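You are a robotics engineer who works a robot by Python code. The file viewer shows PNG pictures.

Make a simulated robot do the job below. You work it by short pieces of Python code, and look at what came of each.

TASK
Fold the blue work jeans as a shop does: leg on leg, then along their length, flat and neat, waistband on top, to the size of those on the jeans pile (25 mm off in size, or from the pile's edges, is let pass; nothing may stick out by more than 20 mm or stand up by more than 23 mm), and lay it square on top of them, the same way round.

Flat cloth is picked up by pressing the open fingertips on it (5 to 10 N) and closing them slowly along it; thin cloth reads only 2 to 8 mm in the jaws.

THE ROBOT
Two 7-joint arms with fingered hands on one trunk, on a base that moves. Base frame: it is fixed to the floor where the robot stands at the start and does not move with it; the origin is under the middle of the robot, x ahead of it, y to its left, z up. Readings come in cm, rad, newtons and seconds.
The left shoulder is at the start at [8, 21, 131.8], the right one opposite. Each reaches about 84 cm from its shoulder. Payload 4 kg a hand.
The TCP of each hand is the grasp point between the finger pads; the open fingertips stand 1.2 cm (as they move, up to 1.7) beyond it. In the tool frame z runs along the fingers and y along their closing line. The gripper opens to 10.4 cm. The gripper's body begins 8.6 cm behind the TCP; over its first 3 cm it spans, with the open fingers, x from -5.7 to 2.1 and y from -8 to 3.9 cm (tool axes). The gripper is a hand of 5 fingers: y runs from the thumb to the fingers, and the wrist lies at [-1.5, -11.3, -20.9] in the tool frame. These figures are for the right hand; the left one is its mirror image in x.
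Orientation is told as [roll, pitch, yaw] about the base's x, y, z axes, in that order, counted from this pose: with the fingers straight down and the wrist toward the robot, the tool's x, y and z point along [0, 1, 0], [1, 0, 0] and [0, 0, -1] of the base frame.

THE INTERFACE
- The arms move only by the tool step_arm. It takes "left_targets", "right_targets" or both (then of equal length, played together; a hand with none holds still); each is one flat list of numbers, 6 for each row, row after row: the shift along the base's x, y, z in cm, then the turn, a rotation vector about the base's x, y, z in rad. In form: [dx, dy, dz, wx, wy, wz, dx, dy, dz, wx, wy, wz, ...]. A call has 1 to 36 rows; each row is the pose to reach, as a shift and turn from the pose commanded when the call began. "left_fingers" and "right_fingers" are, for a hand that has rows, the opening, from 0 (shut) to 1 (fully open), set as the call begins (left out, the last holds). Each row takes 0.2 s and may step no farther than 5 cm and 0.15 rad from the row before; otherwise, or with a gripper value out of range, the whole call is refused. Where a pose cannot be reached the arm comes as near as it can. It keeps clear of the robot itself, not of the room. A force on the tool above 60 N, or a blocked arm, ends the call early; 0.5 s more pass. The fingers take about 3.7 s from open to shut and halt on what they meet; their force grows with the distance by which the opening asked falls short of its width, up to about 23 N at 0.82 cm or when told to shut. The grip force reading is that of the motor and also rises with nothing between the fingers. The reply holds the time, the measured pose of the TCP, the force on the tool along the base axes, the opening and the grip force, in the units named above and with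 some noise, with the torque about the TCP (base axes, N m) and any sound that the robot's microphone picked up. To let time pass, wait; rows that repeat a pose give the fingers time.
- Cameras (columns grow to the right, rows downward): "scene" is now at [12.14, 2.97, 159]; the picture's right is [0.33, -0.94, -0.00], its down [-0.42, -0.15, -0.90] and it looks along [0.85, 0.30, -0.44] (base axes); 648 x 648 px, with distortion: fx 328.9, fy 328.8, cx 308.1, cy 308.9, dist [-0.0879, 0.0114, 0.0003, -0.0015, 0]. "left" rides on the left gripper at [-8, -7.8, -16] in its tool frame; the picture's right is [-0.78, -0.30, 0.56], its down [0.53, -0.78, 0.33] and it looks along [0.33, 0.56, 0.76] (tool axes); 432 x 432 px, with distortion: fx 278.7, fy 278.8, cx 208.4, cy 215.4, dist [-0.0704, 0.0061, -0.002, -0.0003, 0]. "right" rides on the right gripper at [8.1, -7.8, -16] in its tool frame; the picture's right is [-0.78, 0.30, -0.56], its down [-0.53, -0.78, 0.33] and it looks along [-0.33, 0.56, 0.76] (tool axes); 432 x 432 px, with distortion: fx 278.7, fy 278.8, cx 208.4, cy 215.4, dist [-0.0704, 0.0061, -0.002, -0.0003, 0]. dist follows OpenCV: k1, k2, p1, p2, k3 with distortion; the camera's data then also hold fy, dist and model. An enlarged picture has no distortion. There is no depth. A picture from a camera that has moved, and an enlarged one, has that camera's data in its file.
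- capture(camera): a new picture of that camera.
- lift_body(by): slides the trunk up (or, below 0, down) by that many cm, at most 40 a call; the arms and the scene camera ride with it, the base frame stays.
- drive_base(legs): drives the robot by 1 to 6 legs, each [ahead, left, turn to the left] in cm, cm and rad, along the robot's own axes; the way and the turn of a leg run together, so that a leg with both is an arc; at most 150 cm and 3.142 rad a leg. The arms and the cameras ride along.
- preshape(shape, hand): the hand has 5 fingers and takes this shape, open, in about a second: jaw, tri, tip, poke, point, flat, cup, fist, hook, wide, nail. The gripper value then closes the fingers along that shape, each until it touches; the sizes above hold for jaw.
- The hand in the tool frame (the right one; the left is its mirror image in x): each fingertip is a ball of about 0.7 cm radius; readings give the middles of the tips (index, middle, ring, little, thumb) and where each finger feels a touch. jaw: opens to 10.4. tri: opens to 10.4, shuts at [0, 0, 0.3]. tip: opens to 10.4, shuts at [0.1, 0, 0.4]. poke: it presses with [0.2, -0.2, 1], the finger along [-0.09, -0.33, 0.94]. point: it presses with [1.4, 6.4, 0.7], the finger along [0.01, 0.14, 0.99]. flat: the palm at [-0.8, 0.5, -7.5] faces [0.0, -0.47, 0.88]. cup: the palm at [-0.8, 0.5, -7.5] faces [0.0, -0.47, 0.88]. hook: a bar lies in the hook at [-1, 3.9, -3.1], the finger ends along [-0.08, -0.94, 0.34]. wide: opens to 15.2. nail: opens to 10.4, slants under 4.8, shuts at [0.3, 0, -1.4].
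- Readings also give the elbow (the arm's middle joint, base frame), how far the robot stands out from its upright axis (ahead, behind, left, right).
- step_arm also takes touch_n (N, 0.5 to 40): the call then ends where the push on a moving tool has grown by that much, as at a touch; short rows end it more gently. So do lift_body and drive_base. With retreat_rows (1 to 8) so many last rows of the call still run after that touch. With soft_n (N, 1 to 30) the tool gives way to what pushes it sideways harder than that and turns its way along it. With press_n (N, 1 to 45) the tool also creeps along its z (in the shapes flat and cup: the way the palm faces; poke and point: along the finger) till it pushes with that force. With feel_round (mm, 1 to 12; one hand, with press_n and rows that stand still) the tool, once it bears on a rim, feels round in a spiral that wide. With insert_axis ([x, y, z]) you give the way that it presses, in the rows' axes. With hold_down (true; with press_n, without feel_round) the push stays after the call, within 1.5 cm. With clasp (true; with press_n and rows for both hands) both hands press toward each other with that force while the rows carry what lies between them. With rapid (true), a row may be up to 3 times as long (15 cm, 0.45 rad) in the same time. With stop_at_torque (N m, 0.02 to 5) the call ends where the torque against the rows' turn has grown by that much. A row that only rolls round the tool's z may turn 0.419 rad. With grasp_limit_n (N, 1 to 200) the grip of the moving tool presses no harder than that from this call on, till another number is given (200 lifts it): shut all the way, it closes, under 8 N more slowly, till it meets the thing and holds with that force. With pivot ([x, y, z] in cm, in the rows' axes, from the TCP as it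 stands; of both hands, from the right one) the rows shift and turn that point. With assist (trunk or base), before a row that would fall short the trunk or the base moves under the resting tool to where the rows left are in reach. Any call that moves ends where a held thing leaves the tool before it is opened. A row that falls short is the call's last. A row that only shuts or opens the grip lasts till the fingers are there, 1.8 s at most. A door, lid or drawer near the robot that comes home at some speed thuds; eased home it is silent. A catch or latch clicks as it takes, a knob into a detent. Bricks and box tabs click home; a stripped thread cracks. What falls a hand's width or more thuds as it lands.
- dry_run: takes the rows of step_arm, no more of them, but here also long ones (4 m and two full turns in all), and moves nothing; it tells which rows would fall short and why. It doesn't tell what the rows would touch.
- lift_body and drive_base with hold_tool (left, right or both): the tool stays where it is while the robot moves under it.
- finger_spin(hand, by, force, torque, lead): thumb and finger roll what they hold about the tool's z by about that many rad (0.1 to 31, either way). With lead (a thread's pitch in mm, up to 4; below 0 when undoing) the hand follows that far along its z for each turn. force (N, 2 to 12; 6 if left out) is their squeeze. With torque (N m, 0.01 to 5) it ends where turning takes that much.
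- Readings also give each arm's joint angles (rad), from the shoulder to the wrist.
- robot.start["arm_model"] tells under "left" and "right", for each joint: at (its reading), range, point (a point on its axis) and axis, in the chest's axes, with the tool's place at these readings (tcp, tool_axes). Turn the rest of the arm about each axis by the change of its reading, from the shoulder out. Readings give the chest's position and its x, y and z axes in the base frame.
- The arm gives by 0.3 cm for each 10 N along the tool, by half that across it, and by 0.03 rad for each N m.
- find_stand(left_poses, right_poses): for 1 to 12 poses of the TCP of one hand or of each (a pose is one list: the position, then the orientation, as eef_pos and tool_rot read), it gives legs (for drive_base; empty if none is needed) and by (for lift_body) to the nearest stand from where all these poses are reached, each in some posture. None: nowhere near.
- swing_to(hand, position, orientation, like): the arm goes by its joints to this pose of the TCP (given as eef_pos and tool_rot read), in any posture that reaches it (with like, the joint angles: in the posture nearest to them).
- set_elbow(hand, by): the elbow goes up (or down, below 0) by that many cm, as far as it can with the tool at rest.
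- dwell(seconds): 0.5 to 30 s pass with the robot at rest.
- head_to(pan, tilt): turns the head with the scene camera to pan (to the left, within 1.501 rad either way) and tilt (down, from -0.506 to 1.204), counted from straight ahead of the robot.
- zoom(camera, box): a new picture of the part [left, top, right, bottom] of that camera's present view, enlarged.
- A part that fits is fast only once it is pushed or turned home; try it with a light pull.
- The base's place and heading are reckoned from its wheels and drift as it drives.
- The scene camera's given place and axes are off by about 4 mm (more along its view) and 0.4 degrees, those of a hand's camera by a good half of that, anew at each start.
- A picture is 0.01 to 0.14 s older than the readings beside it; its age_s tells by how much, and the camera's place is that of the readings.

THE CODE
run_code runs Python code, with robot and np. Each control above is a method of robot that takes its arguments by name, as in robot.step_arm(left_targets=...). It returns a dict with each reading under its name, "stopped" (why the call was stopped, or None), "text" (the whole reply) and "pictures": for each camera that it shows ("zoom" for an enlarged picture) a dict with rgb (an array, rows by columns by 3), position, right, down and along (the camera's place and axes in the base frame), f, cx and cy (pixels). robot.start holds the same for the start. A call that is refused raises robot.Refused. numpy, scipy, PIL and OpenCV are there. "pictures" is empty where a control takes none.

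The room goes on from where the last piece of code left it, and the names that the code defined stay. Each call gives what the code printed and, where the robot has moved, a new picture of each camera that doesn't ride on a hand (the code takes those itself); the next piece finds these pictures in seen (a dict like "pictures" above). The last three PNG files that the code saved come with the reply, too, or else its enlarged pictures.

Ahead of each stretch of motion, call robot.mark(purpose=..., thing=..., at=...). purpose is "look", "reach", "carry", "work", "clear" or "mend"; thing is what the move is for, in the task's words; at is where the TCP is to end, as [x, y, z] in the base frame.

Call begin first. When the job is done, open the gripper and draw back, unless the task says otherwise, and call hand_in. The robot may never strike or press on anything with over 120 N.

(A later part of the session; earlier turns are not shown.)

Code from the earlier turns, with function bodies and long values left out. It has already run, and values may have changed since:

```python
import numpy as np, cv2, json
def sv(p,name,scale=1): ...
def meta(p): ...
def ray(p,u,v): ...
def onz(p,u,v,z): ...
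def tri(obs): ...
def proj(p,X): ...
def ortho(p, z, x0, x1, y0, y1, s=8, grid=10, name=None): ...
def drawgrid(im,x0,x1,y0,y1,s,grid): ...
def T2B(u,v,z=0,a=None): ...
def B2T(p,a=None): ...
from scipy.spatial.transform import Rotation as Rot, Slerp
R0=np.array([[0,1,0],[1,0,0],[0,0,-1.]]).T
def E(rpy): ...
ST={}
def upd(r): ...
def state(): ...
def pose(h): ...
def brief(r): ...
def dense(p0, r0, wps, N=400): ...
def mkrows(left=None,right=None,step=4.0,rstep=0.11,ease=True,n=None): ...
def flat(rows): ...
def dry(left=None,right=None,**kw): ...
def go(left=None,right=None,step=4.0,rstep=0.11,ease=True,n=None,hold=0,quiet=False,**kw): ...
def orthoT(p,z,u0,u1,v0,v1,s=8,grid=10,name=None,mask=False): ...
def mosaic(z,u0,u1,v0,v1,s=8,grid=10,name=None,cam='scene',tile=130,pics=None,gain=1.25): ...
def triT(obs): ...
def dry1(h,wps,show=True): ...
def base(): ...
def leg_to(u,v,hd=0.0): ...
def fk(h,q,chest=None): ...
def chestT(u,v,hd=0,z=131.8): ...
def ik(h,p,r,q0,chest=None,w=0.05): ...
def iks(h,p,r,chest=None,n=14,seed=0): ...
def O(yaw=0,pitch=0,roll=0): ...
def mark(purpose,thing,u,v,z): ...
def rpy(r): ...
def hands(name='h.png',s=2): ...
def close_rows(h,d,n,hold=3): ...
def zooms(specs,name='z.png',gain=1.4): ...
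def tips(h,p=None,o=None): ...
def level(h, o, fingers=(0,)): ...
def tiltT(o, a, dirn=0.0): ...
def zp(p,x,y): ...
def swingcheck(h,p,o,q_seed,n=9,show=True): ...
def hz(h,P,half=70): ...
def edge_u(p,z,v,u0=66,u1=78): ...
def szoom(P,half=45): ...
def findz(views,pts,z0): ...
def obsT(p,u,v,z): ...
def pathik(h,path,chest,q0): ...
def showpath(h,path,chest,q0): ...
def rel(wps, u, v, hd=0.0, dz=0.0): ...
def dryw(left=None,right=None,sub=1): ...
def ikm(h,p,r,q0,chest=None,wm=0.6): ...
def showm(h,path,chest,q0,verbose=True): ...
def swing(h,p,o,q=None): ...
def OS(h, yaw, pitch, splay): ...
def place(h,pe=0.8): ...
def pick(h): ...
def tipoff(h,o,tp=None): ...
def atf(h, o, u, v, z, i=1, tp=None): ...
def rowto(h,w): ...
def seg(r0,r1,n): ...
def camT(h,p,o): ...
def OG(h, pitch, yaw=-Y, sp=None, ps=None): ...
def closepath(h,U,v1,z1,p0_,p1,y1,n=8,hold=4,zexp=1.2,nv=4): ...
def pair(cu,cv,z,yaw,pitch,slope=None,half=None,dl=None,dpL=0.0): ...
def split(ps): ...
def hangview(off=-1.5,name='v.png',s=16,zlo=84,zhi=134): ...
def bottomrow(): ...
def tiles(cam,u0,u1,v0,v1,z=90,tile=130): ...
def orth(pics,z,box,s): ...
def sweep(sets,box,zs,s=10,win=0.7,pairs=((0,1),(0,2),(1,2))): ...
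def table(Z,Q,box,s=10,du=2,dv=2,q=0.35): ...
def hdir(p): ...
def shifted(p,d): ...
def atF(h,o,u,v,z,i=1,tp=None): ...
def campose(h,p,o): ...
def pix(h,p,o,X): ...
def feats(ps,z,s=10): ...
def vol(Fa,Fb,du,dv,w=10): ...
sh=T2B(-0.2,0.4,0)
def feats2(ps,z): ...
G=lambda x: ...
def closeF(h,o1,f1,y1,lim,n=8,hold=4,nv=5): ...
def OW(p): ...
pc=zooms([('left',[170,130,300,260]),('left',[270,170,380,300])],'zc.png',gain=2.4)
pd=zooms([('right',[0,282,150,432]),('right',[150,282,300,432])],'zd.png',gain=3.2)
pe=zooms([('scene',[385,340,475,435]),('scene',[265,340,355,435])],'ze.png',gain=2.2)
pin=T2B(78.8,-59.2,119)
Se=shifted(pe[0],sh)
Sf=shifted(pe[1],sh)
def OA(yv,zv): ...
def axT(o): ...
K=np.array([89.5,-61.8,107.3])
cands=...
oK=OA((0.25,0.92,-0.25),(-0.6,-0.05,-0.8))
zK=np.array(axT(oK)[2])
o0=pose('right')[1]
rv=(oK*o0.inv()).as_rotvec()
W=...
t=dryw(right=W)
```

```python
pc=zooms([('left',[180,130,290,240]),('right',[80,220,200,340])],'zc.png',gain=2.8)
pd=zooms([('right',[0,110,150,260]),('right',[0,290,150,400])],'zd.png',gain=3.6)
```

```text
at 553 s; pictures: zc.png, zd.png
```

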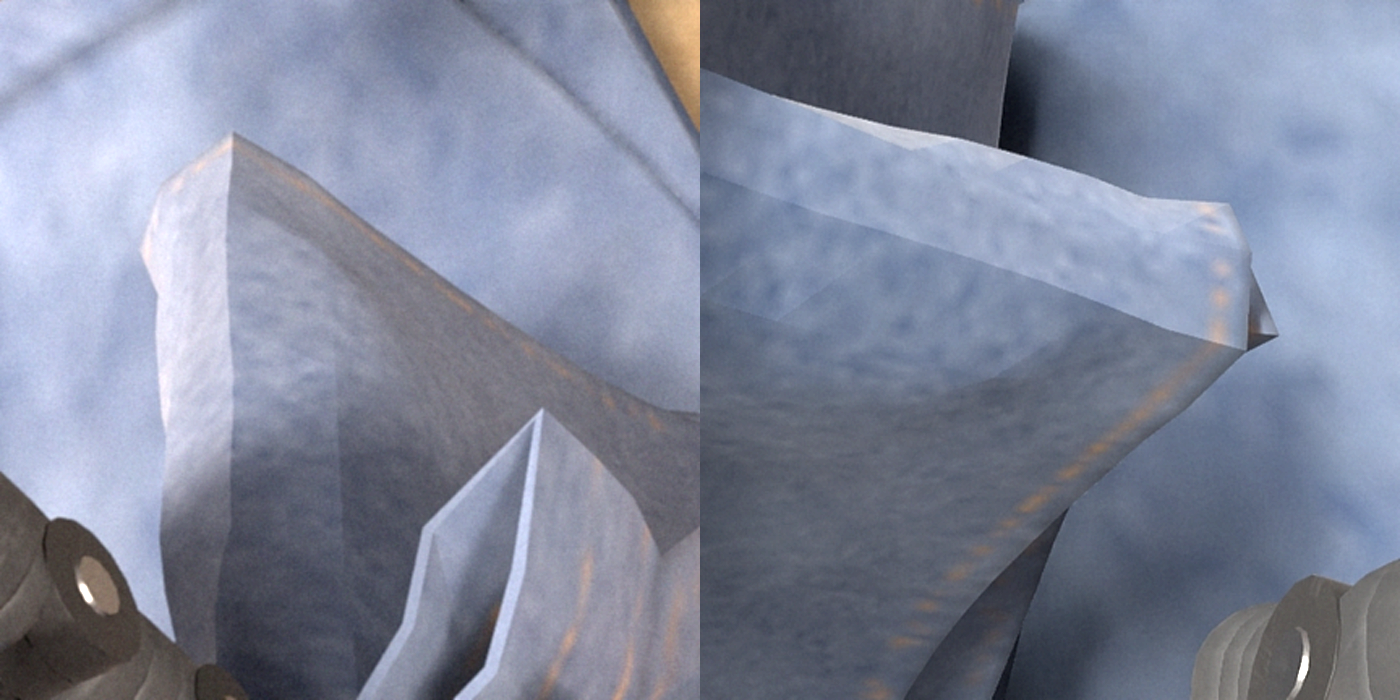

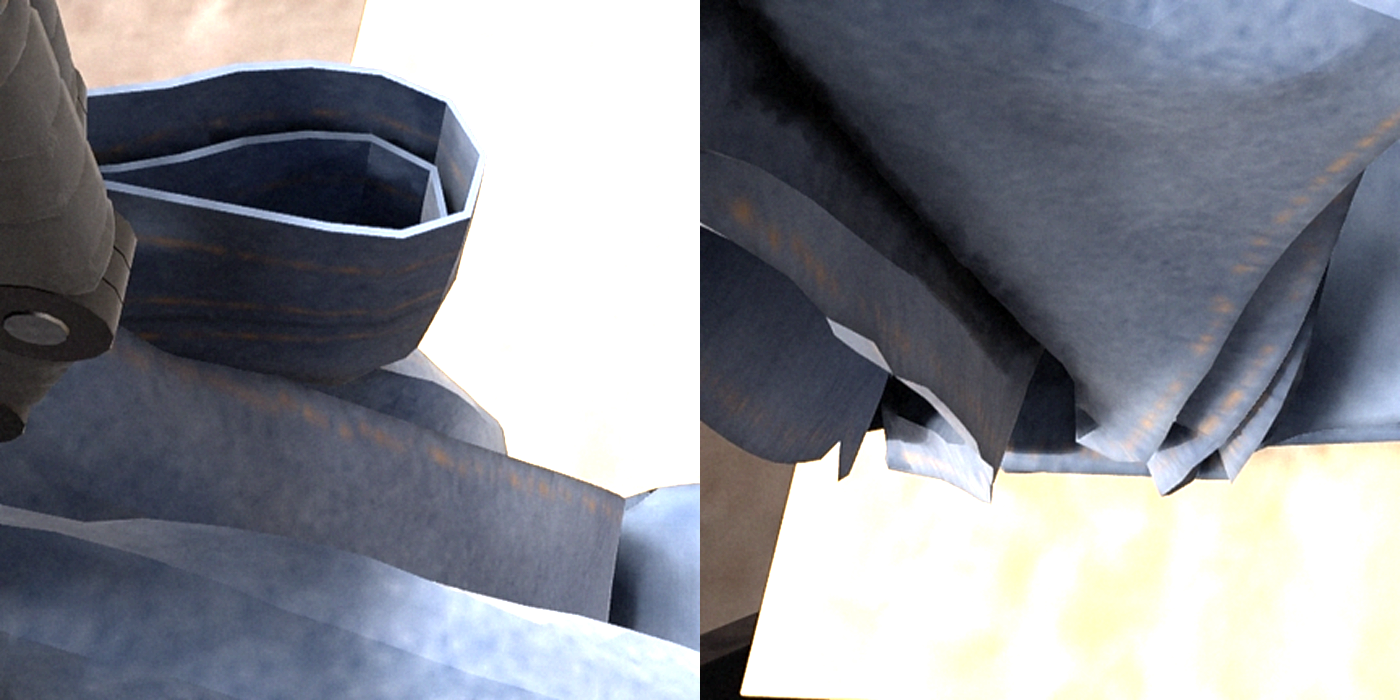

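```python
for k,v in {'ridge corner':[zp(pc[0],233,132),zp(pc[1],546,350)],'nose corner':[zp(pc[0],160,187),zp(pc[1],549,255)],'outer corner':[zp(pc[0],141,250),zp(pc[1],528,204)],'top vertex':[zp(pc[0],305,176),zp(pc[1],485,412)]}.items(): print(k,triT(v))
def curve_match(pA,ptsA,pB,ptsB):
    B=np.array(ptsB,float);Bs=np.vstack([np.linspace(B[i],B[i+1],30) for i in range(len(B)-1)])
    for a in ptsA:
        res=[tri([zp(pA,*a),zp(pB,*b)]) for b in Bs];i=int(np.argmin([r[1][0] for r in res]));print('  ',B2T(res[i][0]).round(1),res[i][1],Bs[i].round())
print('side edge');curve_match(pc[0],[(400,250),(500,320),(600,385)],pc[1],[(546,350),(485,412),(370,505),(290,590),(205,698)])
print('ridge');curve_match(pc[0],[(229,250),(233,400),(225,560)],pc[1],[(546,350),(470,328),(300,268),(100,205),(0,172)])
```

```text
ridge corner (array([ 91.21, -62.02, 107.55]), [0.07, 0.07])
nose corner (array([ 91.07, -60.37, 107.19]), [0.1, 0.1])
outer corner (array([ 90.46, -59.37, 106.34]), [0.06, 0.06])
top vertex (array([ 90.12, -62.88, 106.7 ]), [0.14, 0.14])
side edge
   [ 88.6 -63.6 104.5] [0.0, 0.0] [426. 460.]
   [ 86.9 -64.8 102.8] [0.01, 0.01] [348. 528.]
   [ 85.1 -66.  100.7] [0.01, 0.01] [284. 597.]
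ridge
   [ 88.  -61.5 111.6] [0.0, 0.0] [272. 259.]
   [ 85.2 -60.9 113.9] [0.0, 0.0] [ 10. 175.]
   [ 83.6 -59.8 111.2] [0.44, 0.44] [  3. 173.]
at 553 s; pictures: none, as the robot has not moved
```

```python
oK=OA((0.15,0.93,-0.25),(-0.62,-0.08,-0.78));P_=np.array([87.3,-61.6,107.2])
W=[(T2B(91,-61.2,111),oK),(T2B(*P_),oK)]
t=dryw(right=W);print(t,camT('right',*W[-1]).round(1))
if 'every row' in t:
    mark('mend','blue work jeans (knee fold)',*P_)
    r=go(right=W,step=2.0,rstep=0.08,right_fingers=0.55)
    pc=zooms([('left',[150,110,300,260]),('right',[90,170,270,350])],'zc.png',gain=2.8)
```

```text
every row is in reach [ 89.8 -65.5 126.2]
t 554.7 stopped: None
  left T [ 79.46 -59.52 119.27] rot [-0.166, 0.422, -0.058] F [1.0, -1.7, -5.2] open 0.0 grip 12.1 elb [ 93. -30. 138.]
  right T [ 87.28 -61.59 107.23] rot [0.639, 0.239, 1.276] F [0.1, -0.3, 0.5] open 5.72 grip 0.1 elb [ 78. -92. 121.]
  | right joints allow a turn about the tool's z of: [3.316, -1.396]
at 555 s; pictures: scene, zc.png
```

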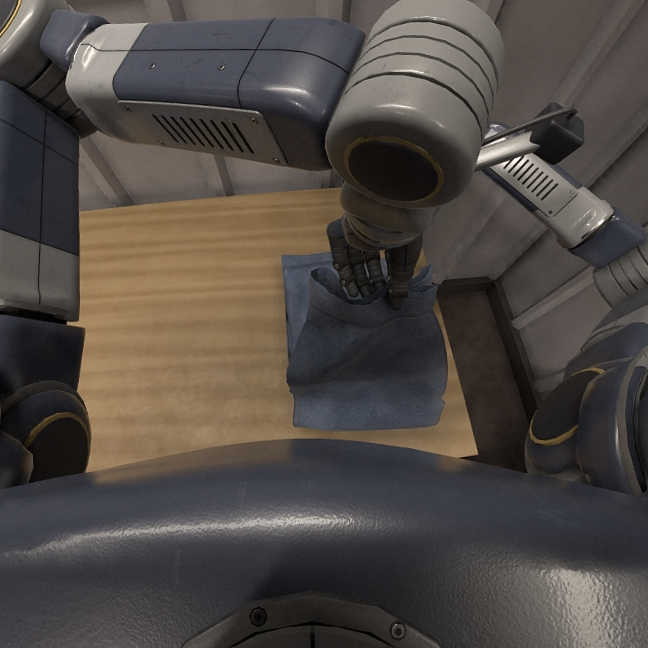

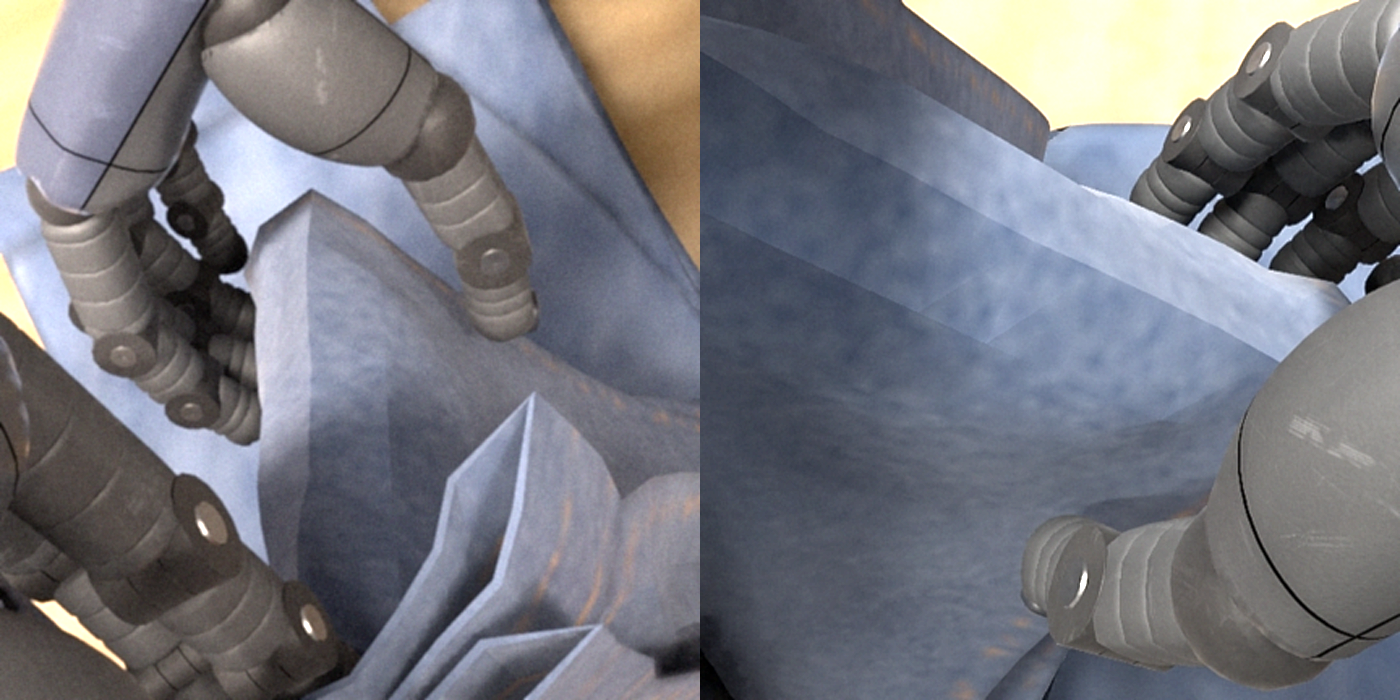

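```python
ay=(oK.as_matrix()@R0)[:,1];oK2=Rot.from_rotvec(ay*0.38)*oK;print(axT(oK2))
P_=np.array([87.3,-61.7,107.3])
t=dryw(right=[(T2B(*P_),oK2)]);print(t)
if 'every row' in t and axT(oK2)[2][0]<-0.7:
    r=go(right=[(T2B(*P_),oK2)],n=4,ease=False,hold=9,right_fingers=0.0,grasp_limit_n=12)
    print(tips('right').round(2))
    pc=zooms([('left',[150,110,300,260]),('right',[90,170,270,350])],'zc.png',gain=2.8)
```

```text
[[-0.48, 0.29, 0.83], [0.17, 0.96, -0.23], [-0.86, 0.03, -0.51]]
every row is in reach
t 557.3 stopped: None
  left T [ 79.45 -59.51 119.27] rot [-0.166, 0.422, -0.058] F [1.2, -1.1, -5.4] open 0.0 grip 11.5 elb [ 93. -30. 138.]
  right T [ 87.34 -61.69 107.31] rot [1.012, 0.234, 1.281] F [-1.1, 1.8, 1.0] open 0.0 grip 12.1 elb [ 79. -90. 119.]
  | right joints allow a turn about the tool's z of: [2.793, -0.873]
[[ 86.65 -60.92 107.44]
 [ 87.61 -61.47 105.87]
 [ 88.77 -62.37 105.  ]
 [ 90.47 -62.74 104.31]
 [ 86.66 -63.05 107.54]]
at 557 s; pictures: scene, zc.png
```

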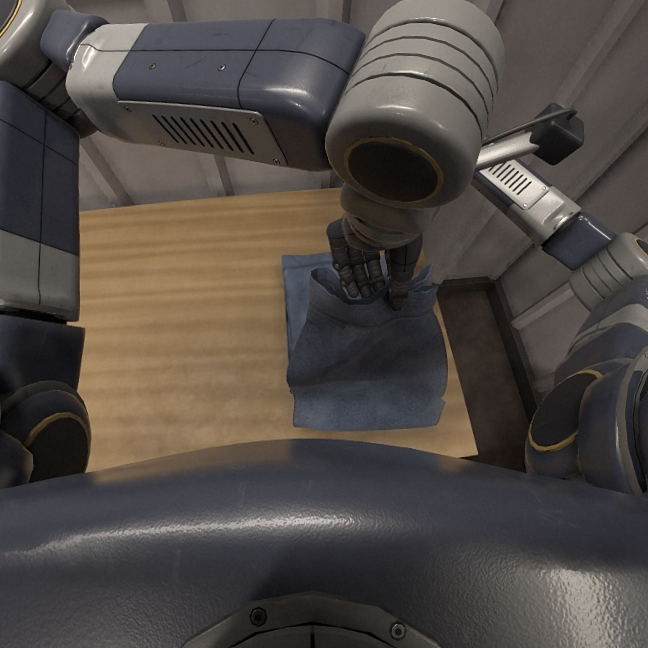

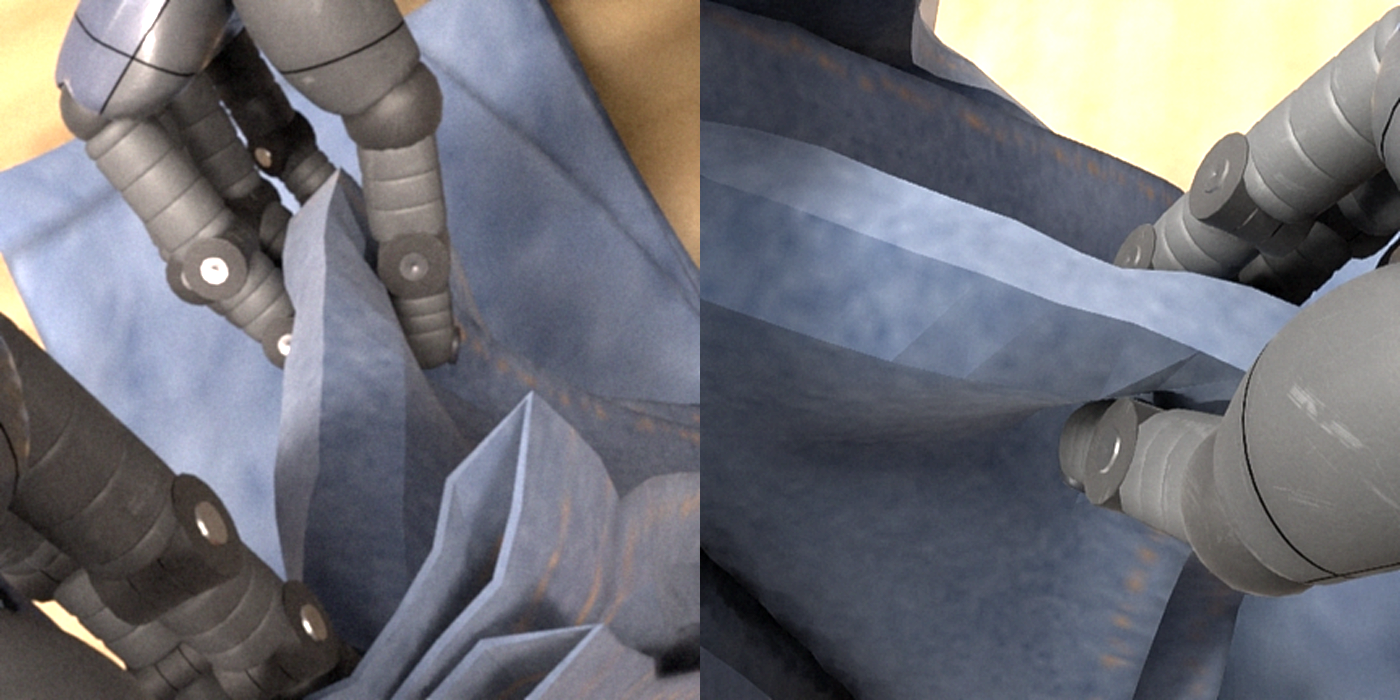

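```python
pl,ol=pose('left');pr,orr=pose('right')
def OWL(p): return OS('left',0.03,p,0.3)
def OWR(p): return OS('right',0.0,p,0.3)
def pinchpt(h):
    t=tips(h);return (t[4]+(t[0]+t[1])/2)/2
offL=ol.inv().apply(T2B(*pinchpt('left'))-pl);offR=orr.inv().apply(T2B(*pinchpt('right'))-pr)
def atP(h,o,P): return (T2B(*P)-o.apply(offL if h=='left' else offR),o)
a0=pinchpt('left');b0=pinchpt('right');print(a0,b0,np.linalg.norm(a0-b0))
a1=np.array([78.0,-57.8,118.6]);d0=b0-a0;d1=np.array([0.3,-13.9,-2.4]);R_=min(np.linalg.norm(d0),14.2)
Lw=[];Rw=[]
for s_ in np.linspace(0,1,9)[1:]:
    d=d0/np.linalg.norm(d0)*(1-s_)+d1/np.linalg.norm(d1)*s_+np.array([0.25,0,0])*np.sin(np.pi*s_);d=d/np.linalg.norm(d)*(R_-0.2*np.sin(np.pi*s_)-0.1)
    a=a0+(a1-a0)*s_
    Lw.append(atP('left',Rot.from_rotvec((OWL(0.42)*ol.inv()).as_rotvec()*min(1,1.5*s_))*ol,a))
    Rw.append(atP('right',Rot.from_rotvec((OWR(0.5)*orr.inv()).as_rotvec()*s_)*orr,a+d))
for l,r_ in zip(Lw,Rw): print(B2T(r_[0]).round(1),camT('right',*r_).round(1),camT('left',*l).round(1),round(np.linalg.norm(camT('right',*r_)-camT('left',*l)),1))
t=dryw(Lw,Rw);print(t)
```

```text
[ 78.82044953 -59.45641706 119.02290798] [ 86.89416194 -62.12429043 107.09978511] 14.644563473470223
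[ 87.5 -62.9 108.6] [ 94.7 -68.1 126. ] [ 79.5 -64.1 138.1] 19.9
[ 87.8 -64.3 109.6] [ 93.8 -68.8 127.6] [ 79.4 -63.5 138.2] 18.6
[ 87.6 -65.6 110.6] [ 92.5 -69.3 129.2] [ 79.3 -62.8 138.2] 17.3
[ 87.  -67.1 111.6] [ 90.9 -69.7 130.6] [ 79.2 -62.1 138.3] 15.9
[ 85.8 -68.7 112.7] [ 88.9 -70.  131.9] [ 79.1 -61.5 138.3] 14.4
[ 83.9 -70.1 113.8] [ 86.3 -70.1 133.2] [ 79.  -61.1 138.3] 12.6
[ 81.5 -71.2 115.1] [ 83.4 -69.8 134.5] [ 78.9 -60.9 138.2] 10.6
[ 78.9 -71.8 116.4] [ 80.5 -68.8 135.6] [ 78.8 -60.7 138.2] 8.7
every row is in reach
at 557 s; pictures: scene
```

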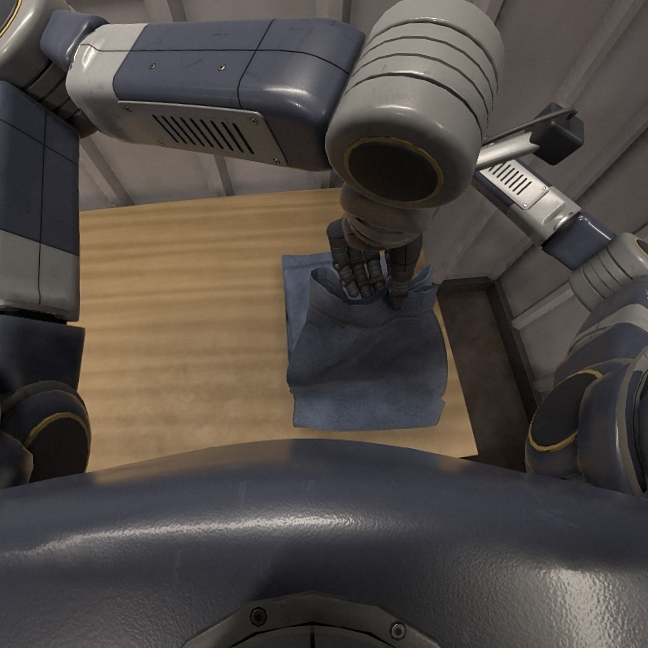

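```python
mark('mend','blue work jeans (knee fold)',*B2T(Rw[-1][0]))
r=go(left=Lw,right=Rw,step=1.8,rstep=0.1)
print(pinchpt('left').round(1),pinchpt('right').round(1))
L,R=hands()
pe=zooms([('scene',[265,235,475,445])],'ze.png',gain=2.2)
```

```text
t 561.2 stopped: None
  left T [ 78.62 -57.83 118.95] rot [-0.297, 0.422, -0.082] F [1.0, -4.9, -3.4] open 0.0 grip 12.3 elb [ 94. -27. 137.]
  right T [ 78.85 -71.78 116.26] rot [0.302, 0.501, -0.11] F [-0.8, 2.2, -4.1] open 0.0 grip 12.3 elb [ 56. -99. 132.]
  | left joints allow a turn about the tool's z of: [4.887, -1.047]
  | right joints allow a turn about the tool's z of: [0.175, -2.793]
[ 78.  -57.8 118.7] [ 78.3 -71.9 116. ]
at 562 s; pictures: scene, h.png, ze.png
```

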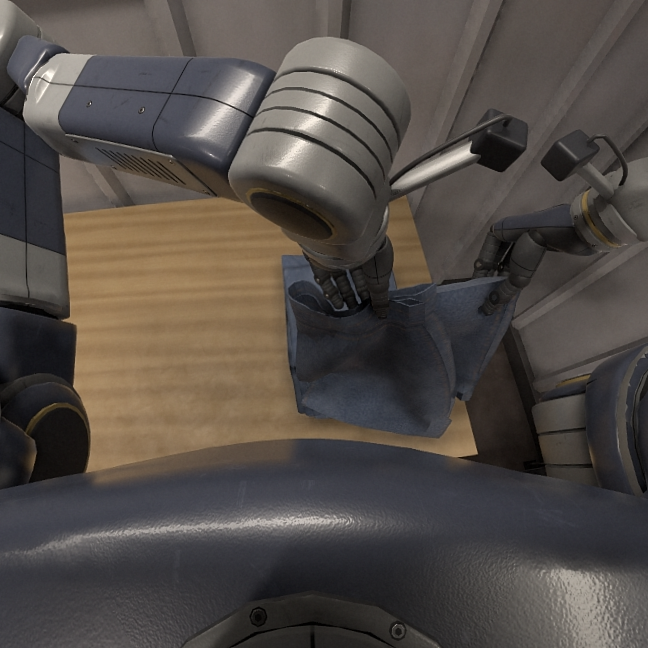

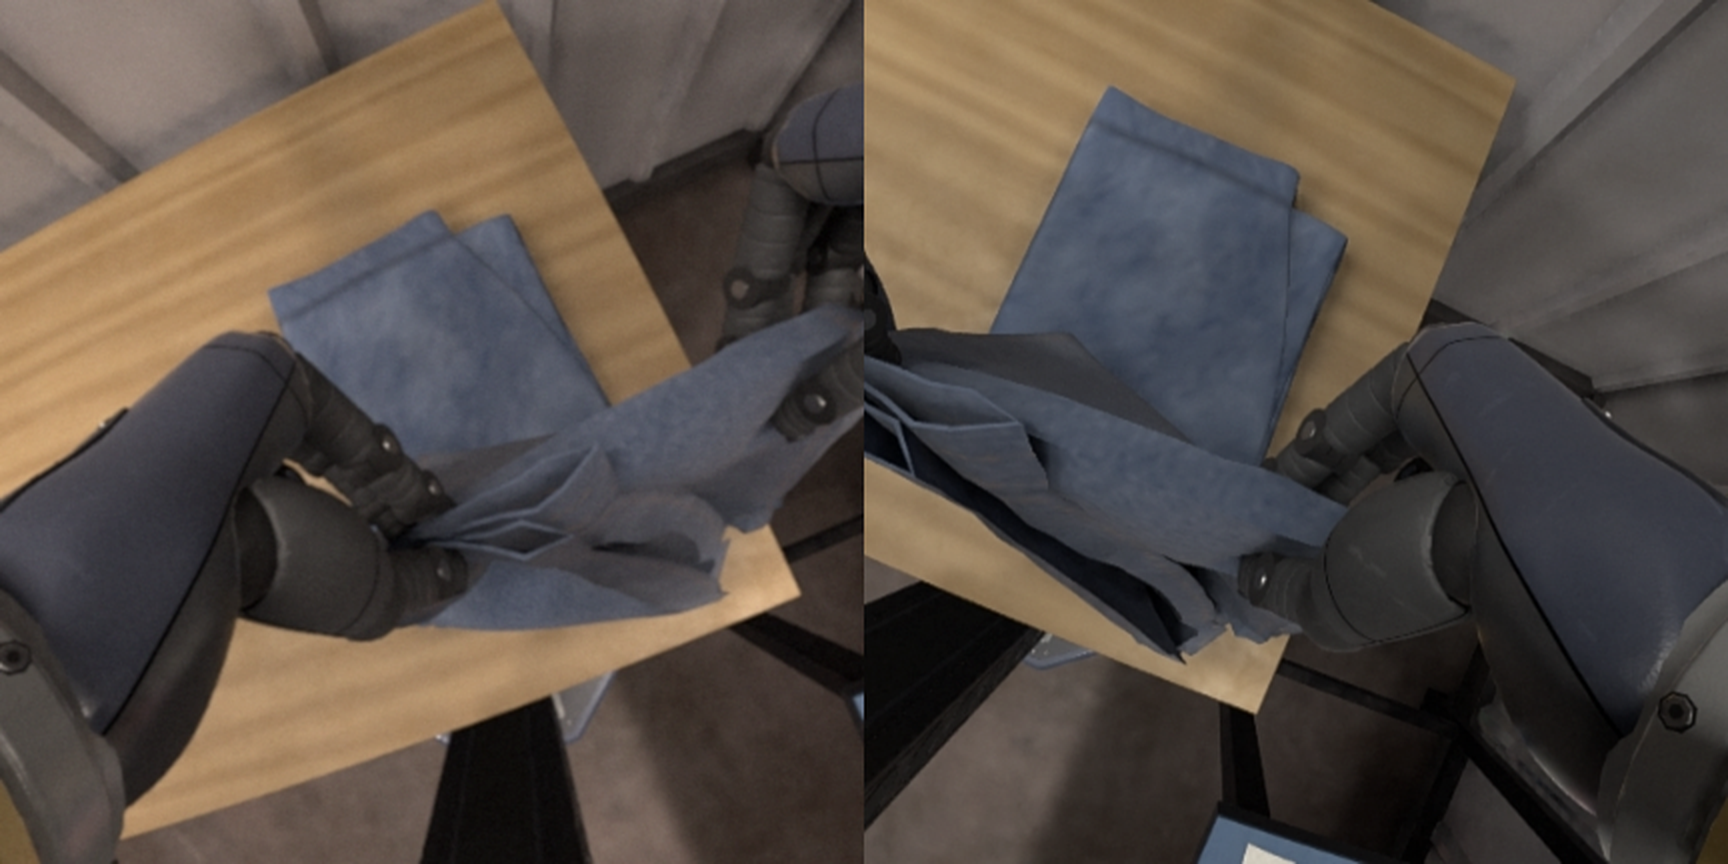

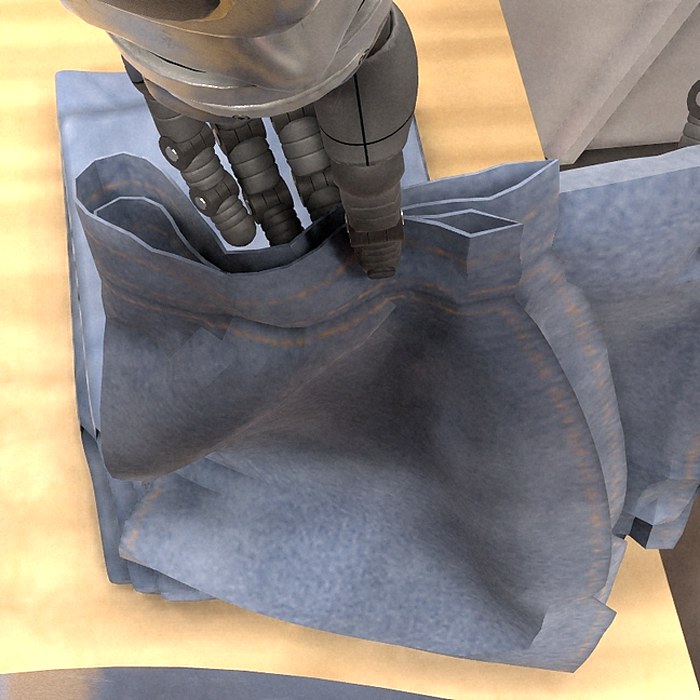

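```python
pa=zooms([('left',[325,225,415,315]),('right',[140,265,230,355])],'za.png',gain=2.8)
pe=zooms([('scene',[405,355,495,445]),('scene',[275,350,365,440])],'ze.png',gain=2.4)
```

```text
at 562 s; pictures: za.png, ze.png
```

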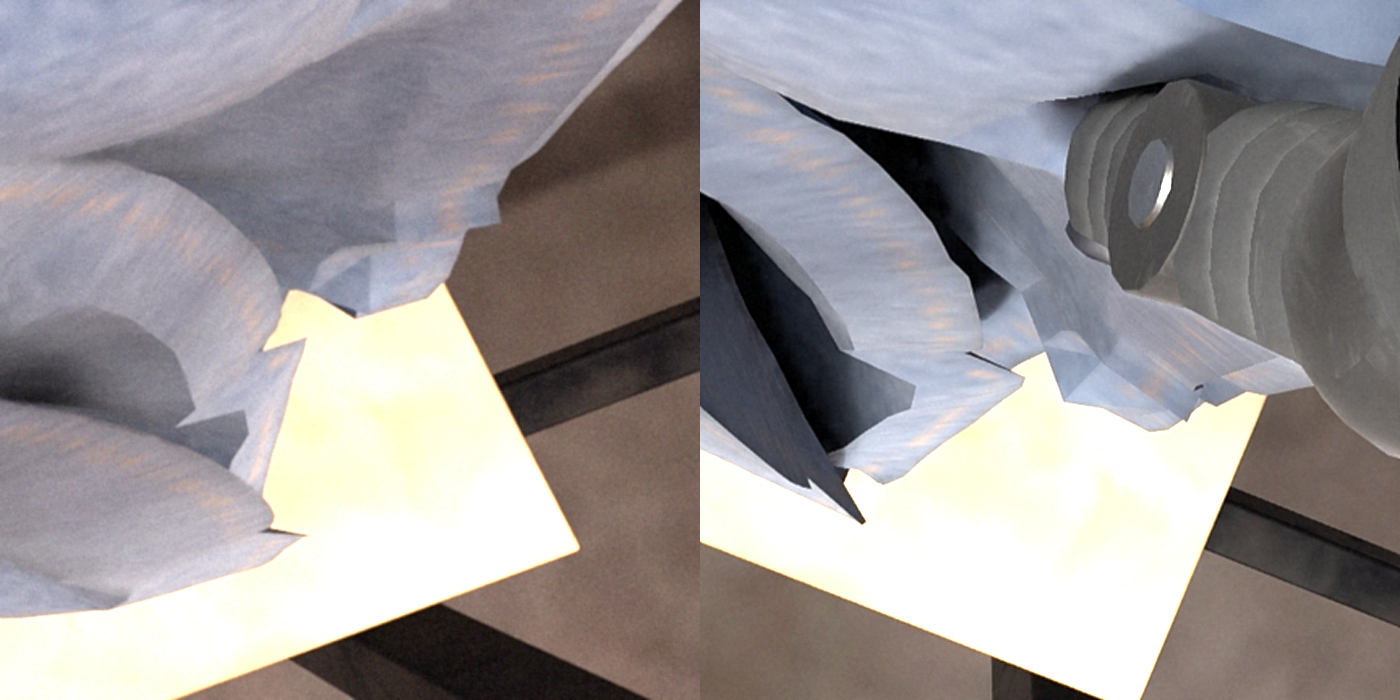

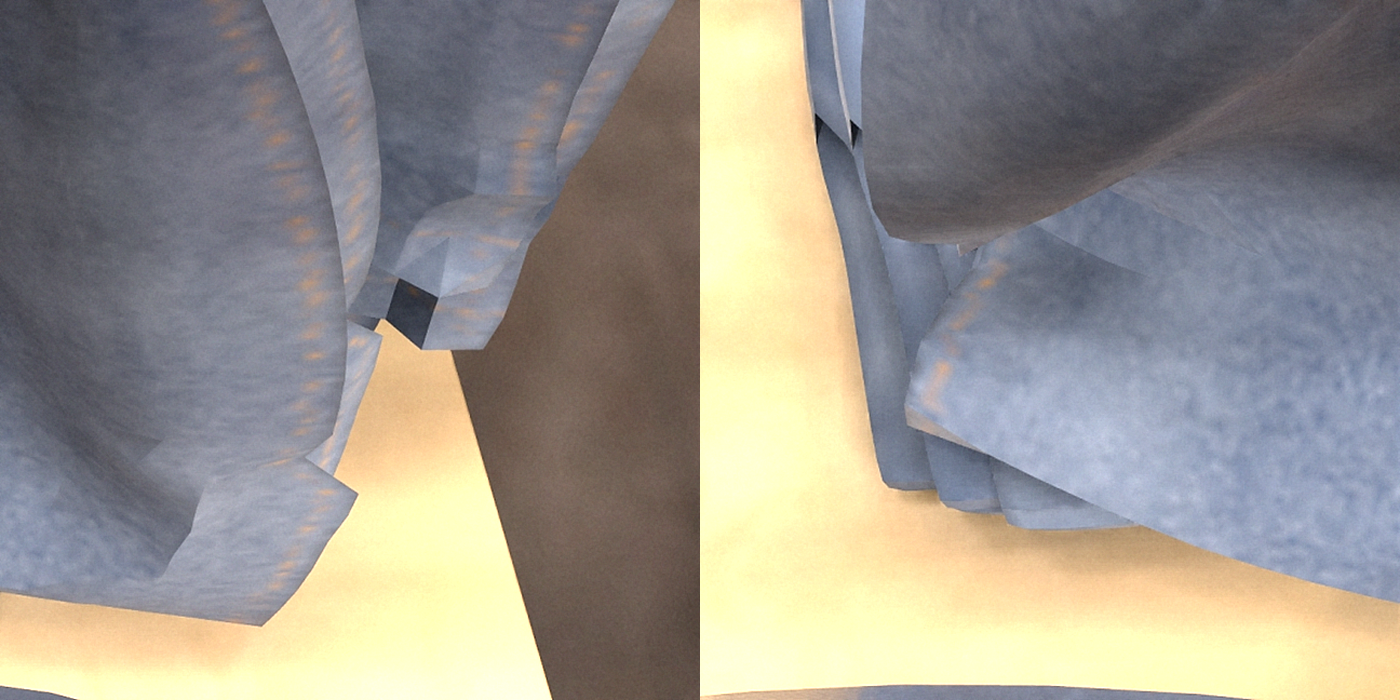

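```python
Se=shifted(pe[0],sh);Sf=shifted(pe[1],sh)
for k,v in {'lower hem corner':[zp(pa[0],445,283),zp(Se,485,348)],'lower hem kink':[zp(pa[0],358,317),zp(Se,423,349)],'lower hem kink LR':[zp(pa[0],358,317),zp(pa[1],363,402)],'lower hem corner LR':[zp(pa[0],445,283),zp(pa[1],452,431)],
 'W lower kink':[zp(pa[0],305,338),zp(Se,381,335),zp(pa[1],324,378)],'W upper kink':[zp(pa[0],305,536),zp(Se,358,494),zp(pa[1],164,522)],'near right':[zp(pa[0],113,608),zp(Se,263,626)]}.items(): print(k,triT(v))
print('left corner',[B2T(onz(*zp(Sf,207,420),z)).round(1) for z in (88,90,92)])
for nm,xy in {'pile low':(190,488),'pile mid':(250,510),'pile top':(320,526),'pile top b':(420,526)}.items(): print(nm,[B2T(onz(*zp(Sf,*xy),z)).round(1).tolist() for z in (83,85,86.5)])
print({k:v for k,v in ST.items() if 'chest' in k})
```

```text
lower hem corner (array([ 69.01, -78.65,  91.86]), [0.08, 0.08])
lower hem kink (array([ 69.1 , -76.59,  92.65]), [0.05, 0.05])
lower hem kink LR (array([ 69.57, -75.64,  95.42]), [0.14, 0.14])
lower hem corner LR (array([ 69.59, -77.5 ,  95.14]), [0.09, 0.09])
W lower kink (array([ 69.35, -74.94,  94.25]), [0.12, 0.02, 0.11])
W upper kink (array([ 65.84, -73.19,  94.57]), [0.16, 0.06, 0.12])
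near right (array([ 63.87, -70.9 ,  90.11]), [1.2, 1.2])
left corner [array([ 72.2, -47.8,  88. ]), array([ 71.9, -47.8,  90. ]), array([ 71.6, -47.9,  92. ])]
pile low [[71.1, -47.2, 83.0], [70.9, -47.2, 85.0], [70.8, -47.2, 86.5]]
pile mid [[70.4, -48.7, 83.0], [70.2, -48.7, 85.0], [70.1, -48.7, 86.5]]
pile top [[69.8, -50.5, 83.0], [69.7, -50.5, 85.0], [69.5, -50.4, 86.5]]
pile top b [[69.6, -53.2, 83.0], [69.4, -53.0, 85.0], [69.3, -52.9, 86.5]]
{'chest position': [49.04, -53.51, 130.73], 'chest axes': [[0.9784, -0.2068, -0.0019], [0.2068, 0.9784, 0.0013], [0.0016, -0.0016, 1.0]]}
at 562 s; pictures: none, as the robot has not moved
```

```python
mark('mend','blue work jeans',78.6,-57.8,127.5)
pr,orr=pose('right')
r=go(right=[(pr+T2B(-0.5,0.5,-1.6),OWR(0.47))],n=3,quiet=True)
r=upd(robot.lift_body(by=8.5));brief(r)
print(pinchpt('left').round(1),pinchpt('right').round(1))
L,R=hands()
pe=zooms([('scene',[265,235,525,495])],'ze.png',gain=2.2)
```

```text
t 565.0 stopped: None
  left T [ 78.64 -57.83 127.3 ] rot [-0.302, 0.422, -0.086] F [0.6, -1.6, -5.2] open 0.0 grip 11.6 elb [ 94. -26. 145.]
  right T [ 78.4  -71.31 123.18] rot [0.304, 0.475, -0.105] F [-0.4, 0.5, -2.6] open 0.0 grip 12.1 elb [ 56. -99. 140.]
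[ 78.  -57.8 127. ] [ 77.8 -71.5 122.9]
at 566 s; pictures: scene, h.png, ze.png
```

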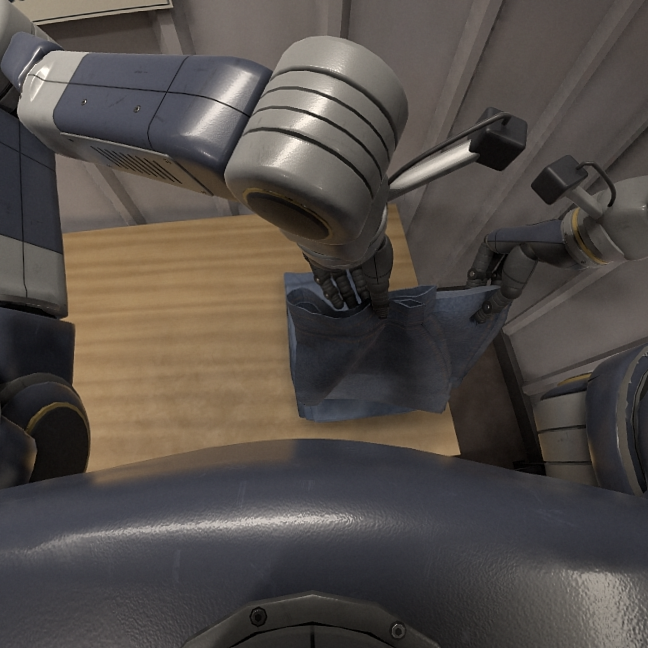

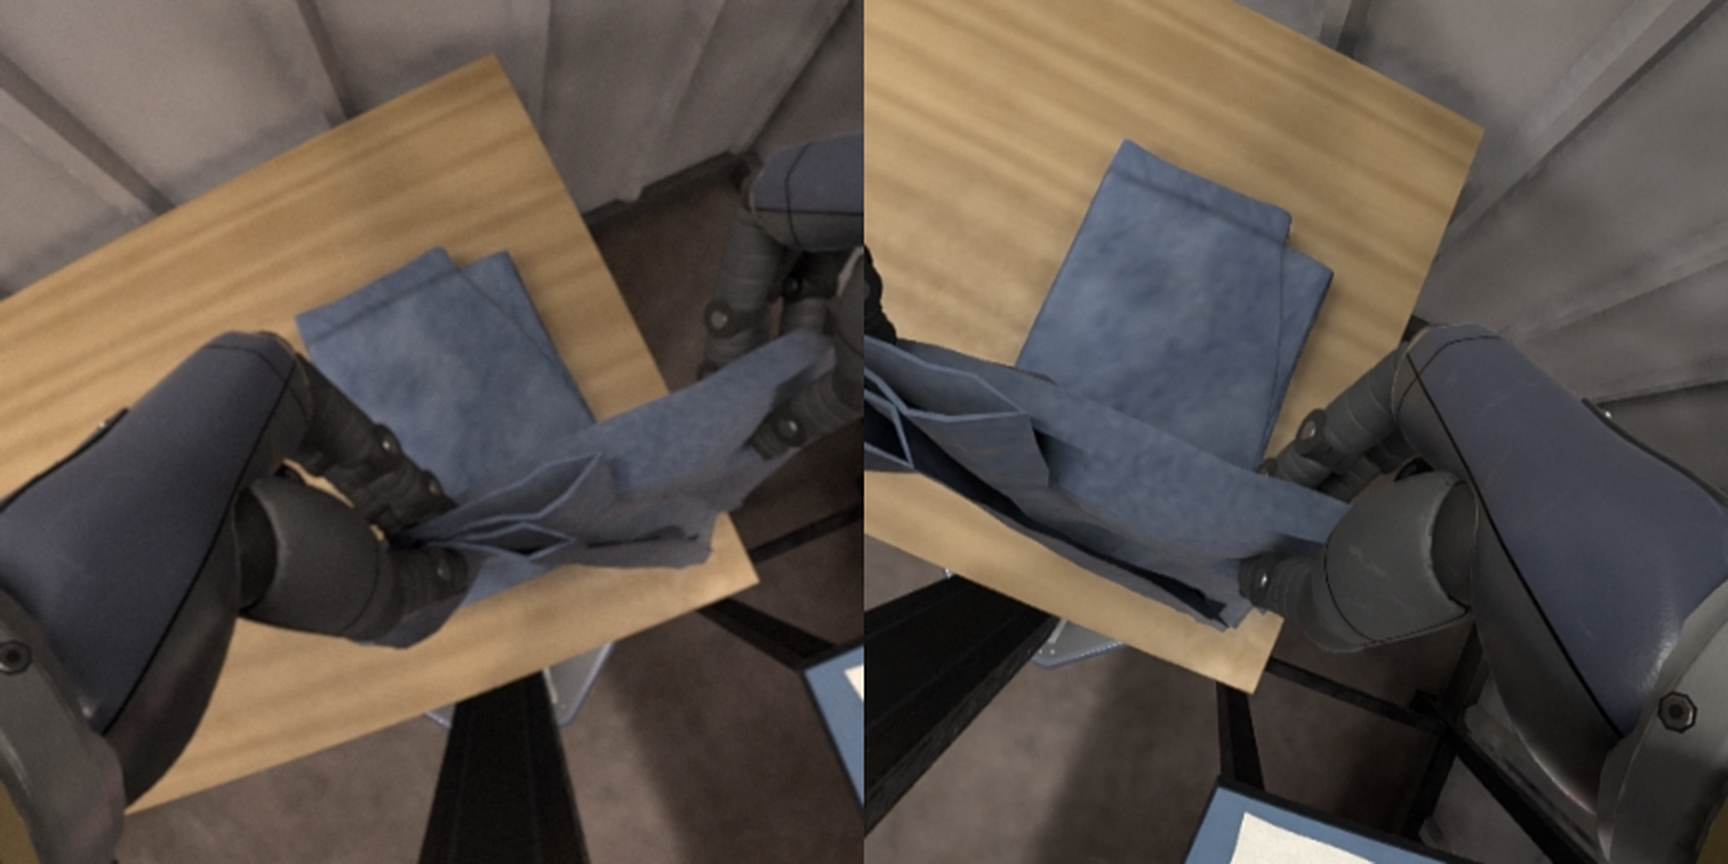

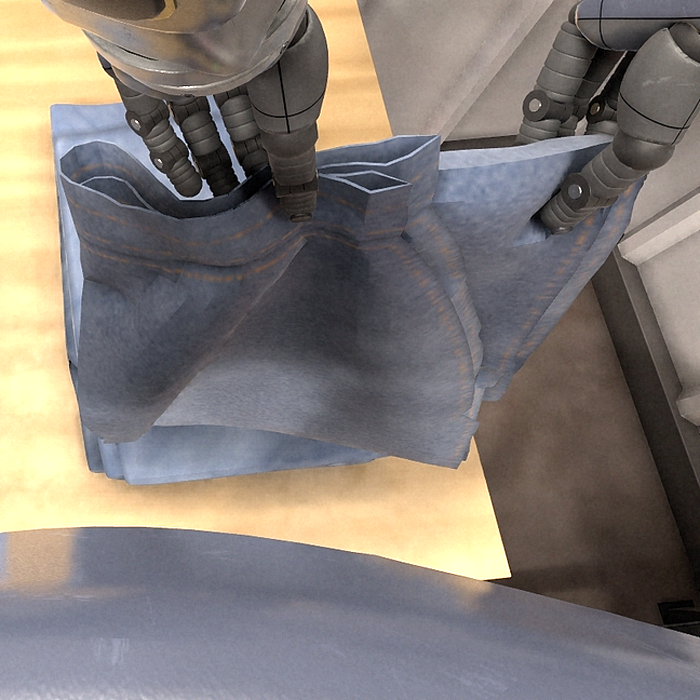

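```python
pa=zooms([('left',[310,225,390,305]),('right',[140,260,220,340])],'za.png',gain=3.2)
pe=zooms([('scene',[395,355,475,435]),('scene',[280,350,360,430])],'ze.png',gain=3.0)
pf=zooms([('left',[170,250,290,370]),('right',[0,150,120,270])],'zf.png',gain=3.2)
```

```text
at 571 s; pictures: za.png, ze.png, zf.png
```

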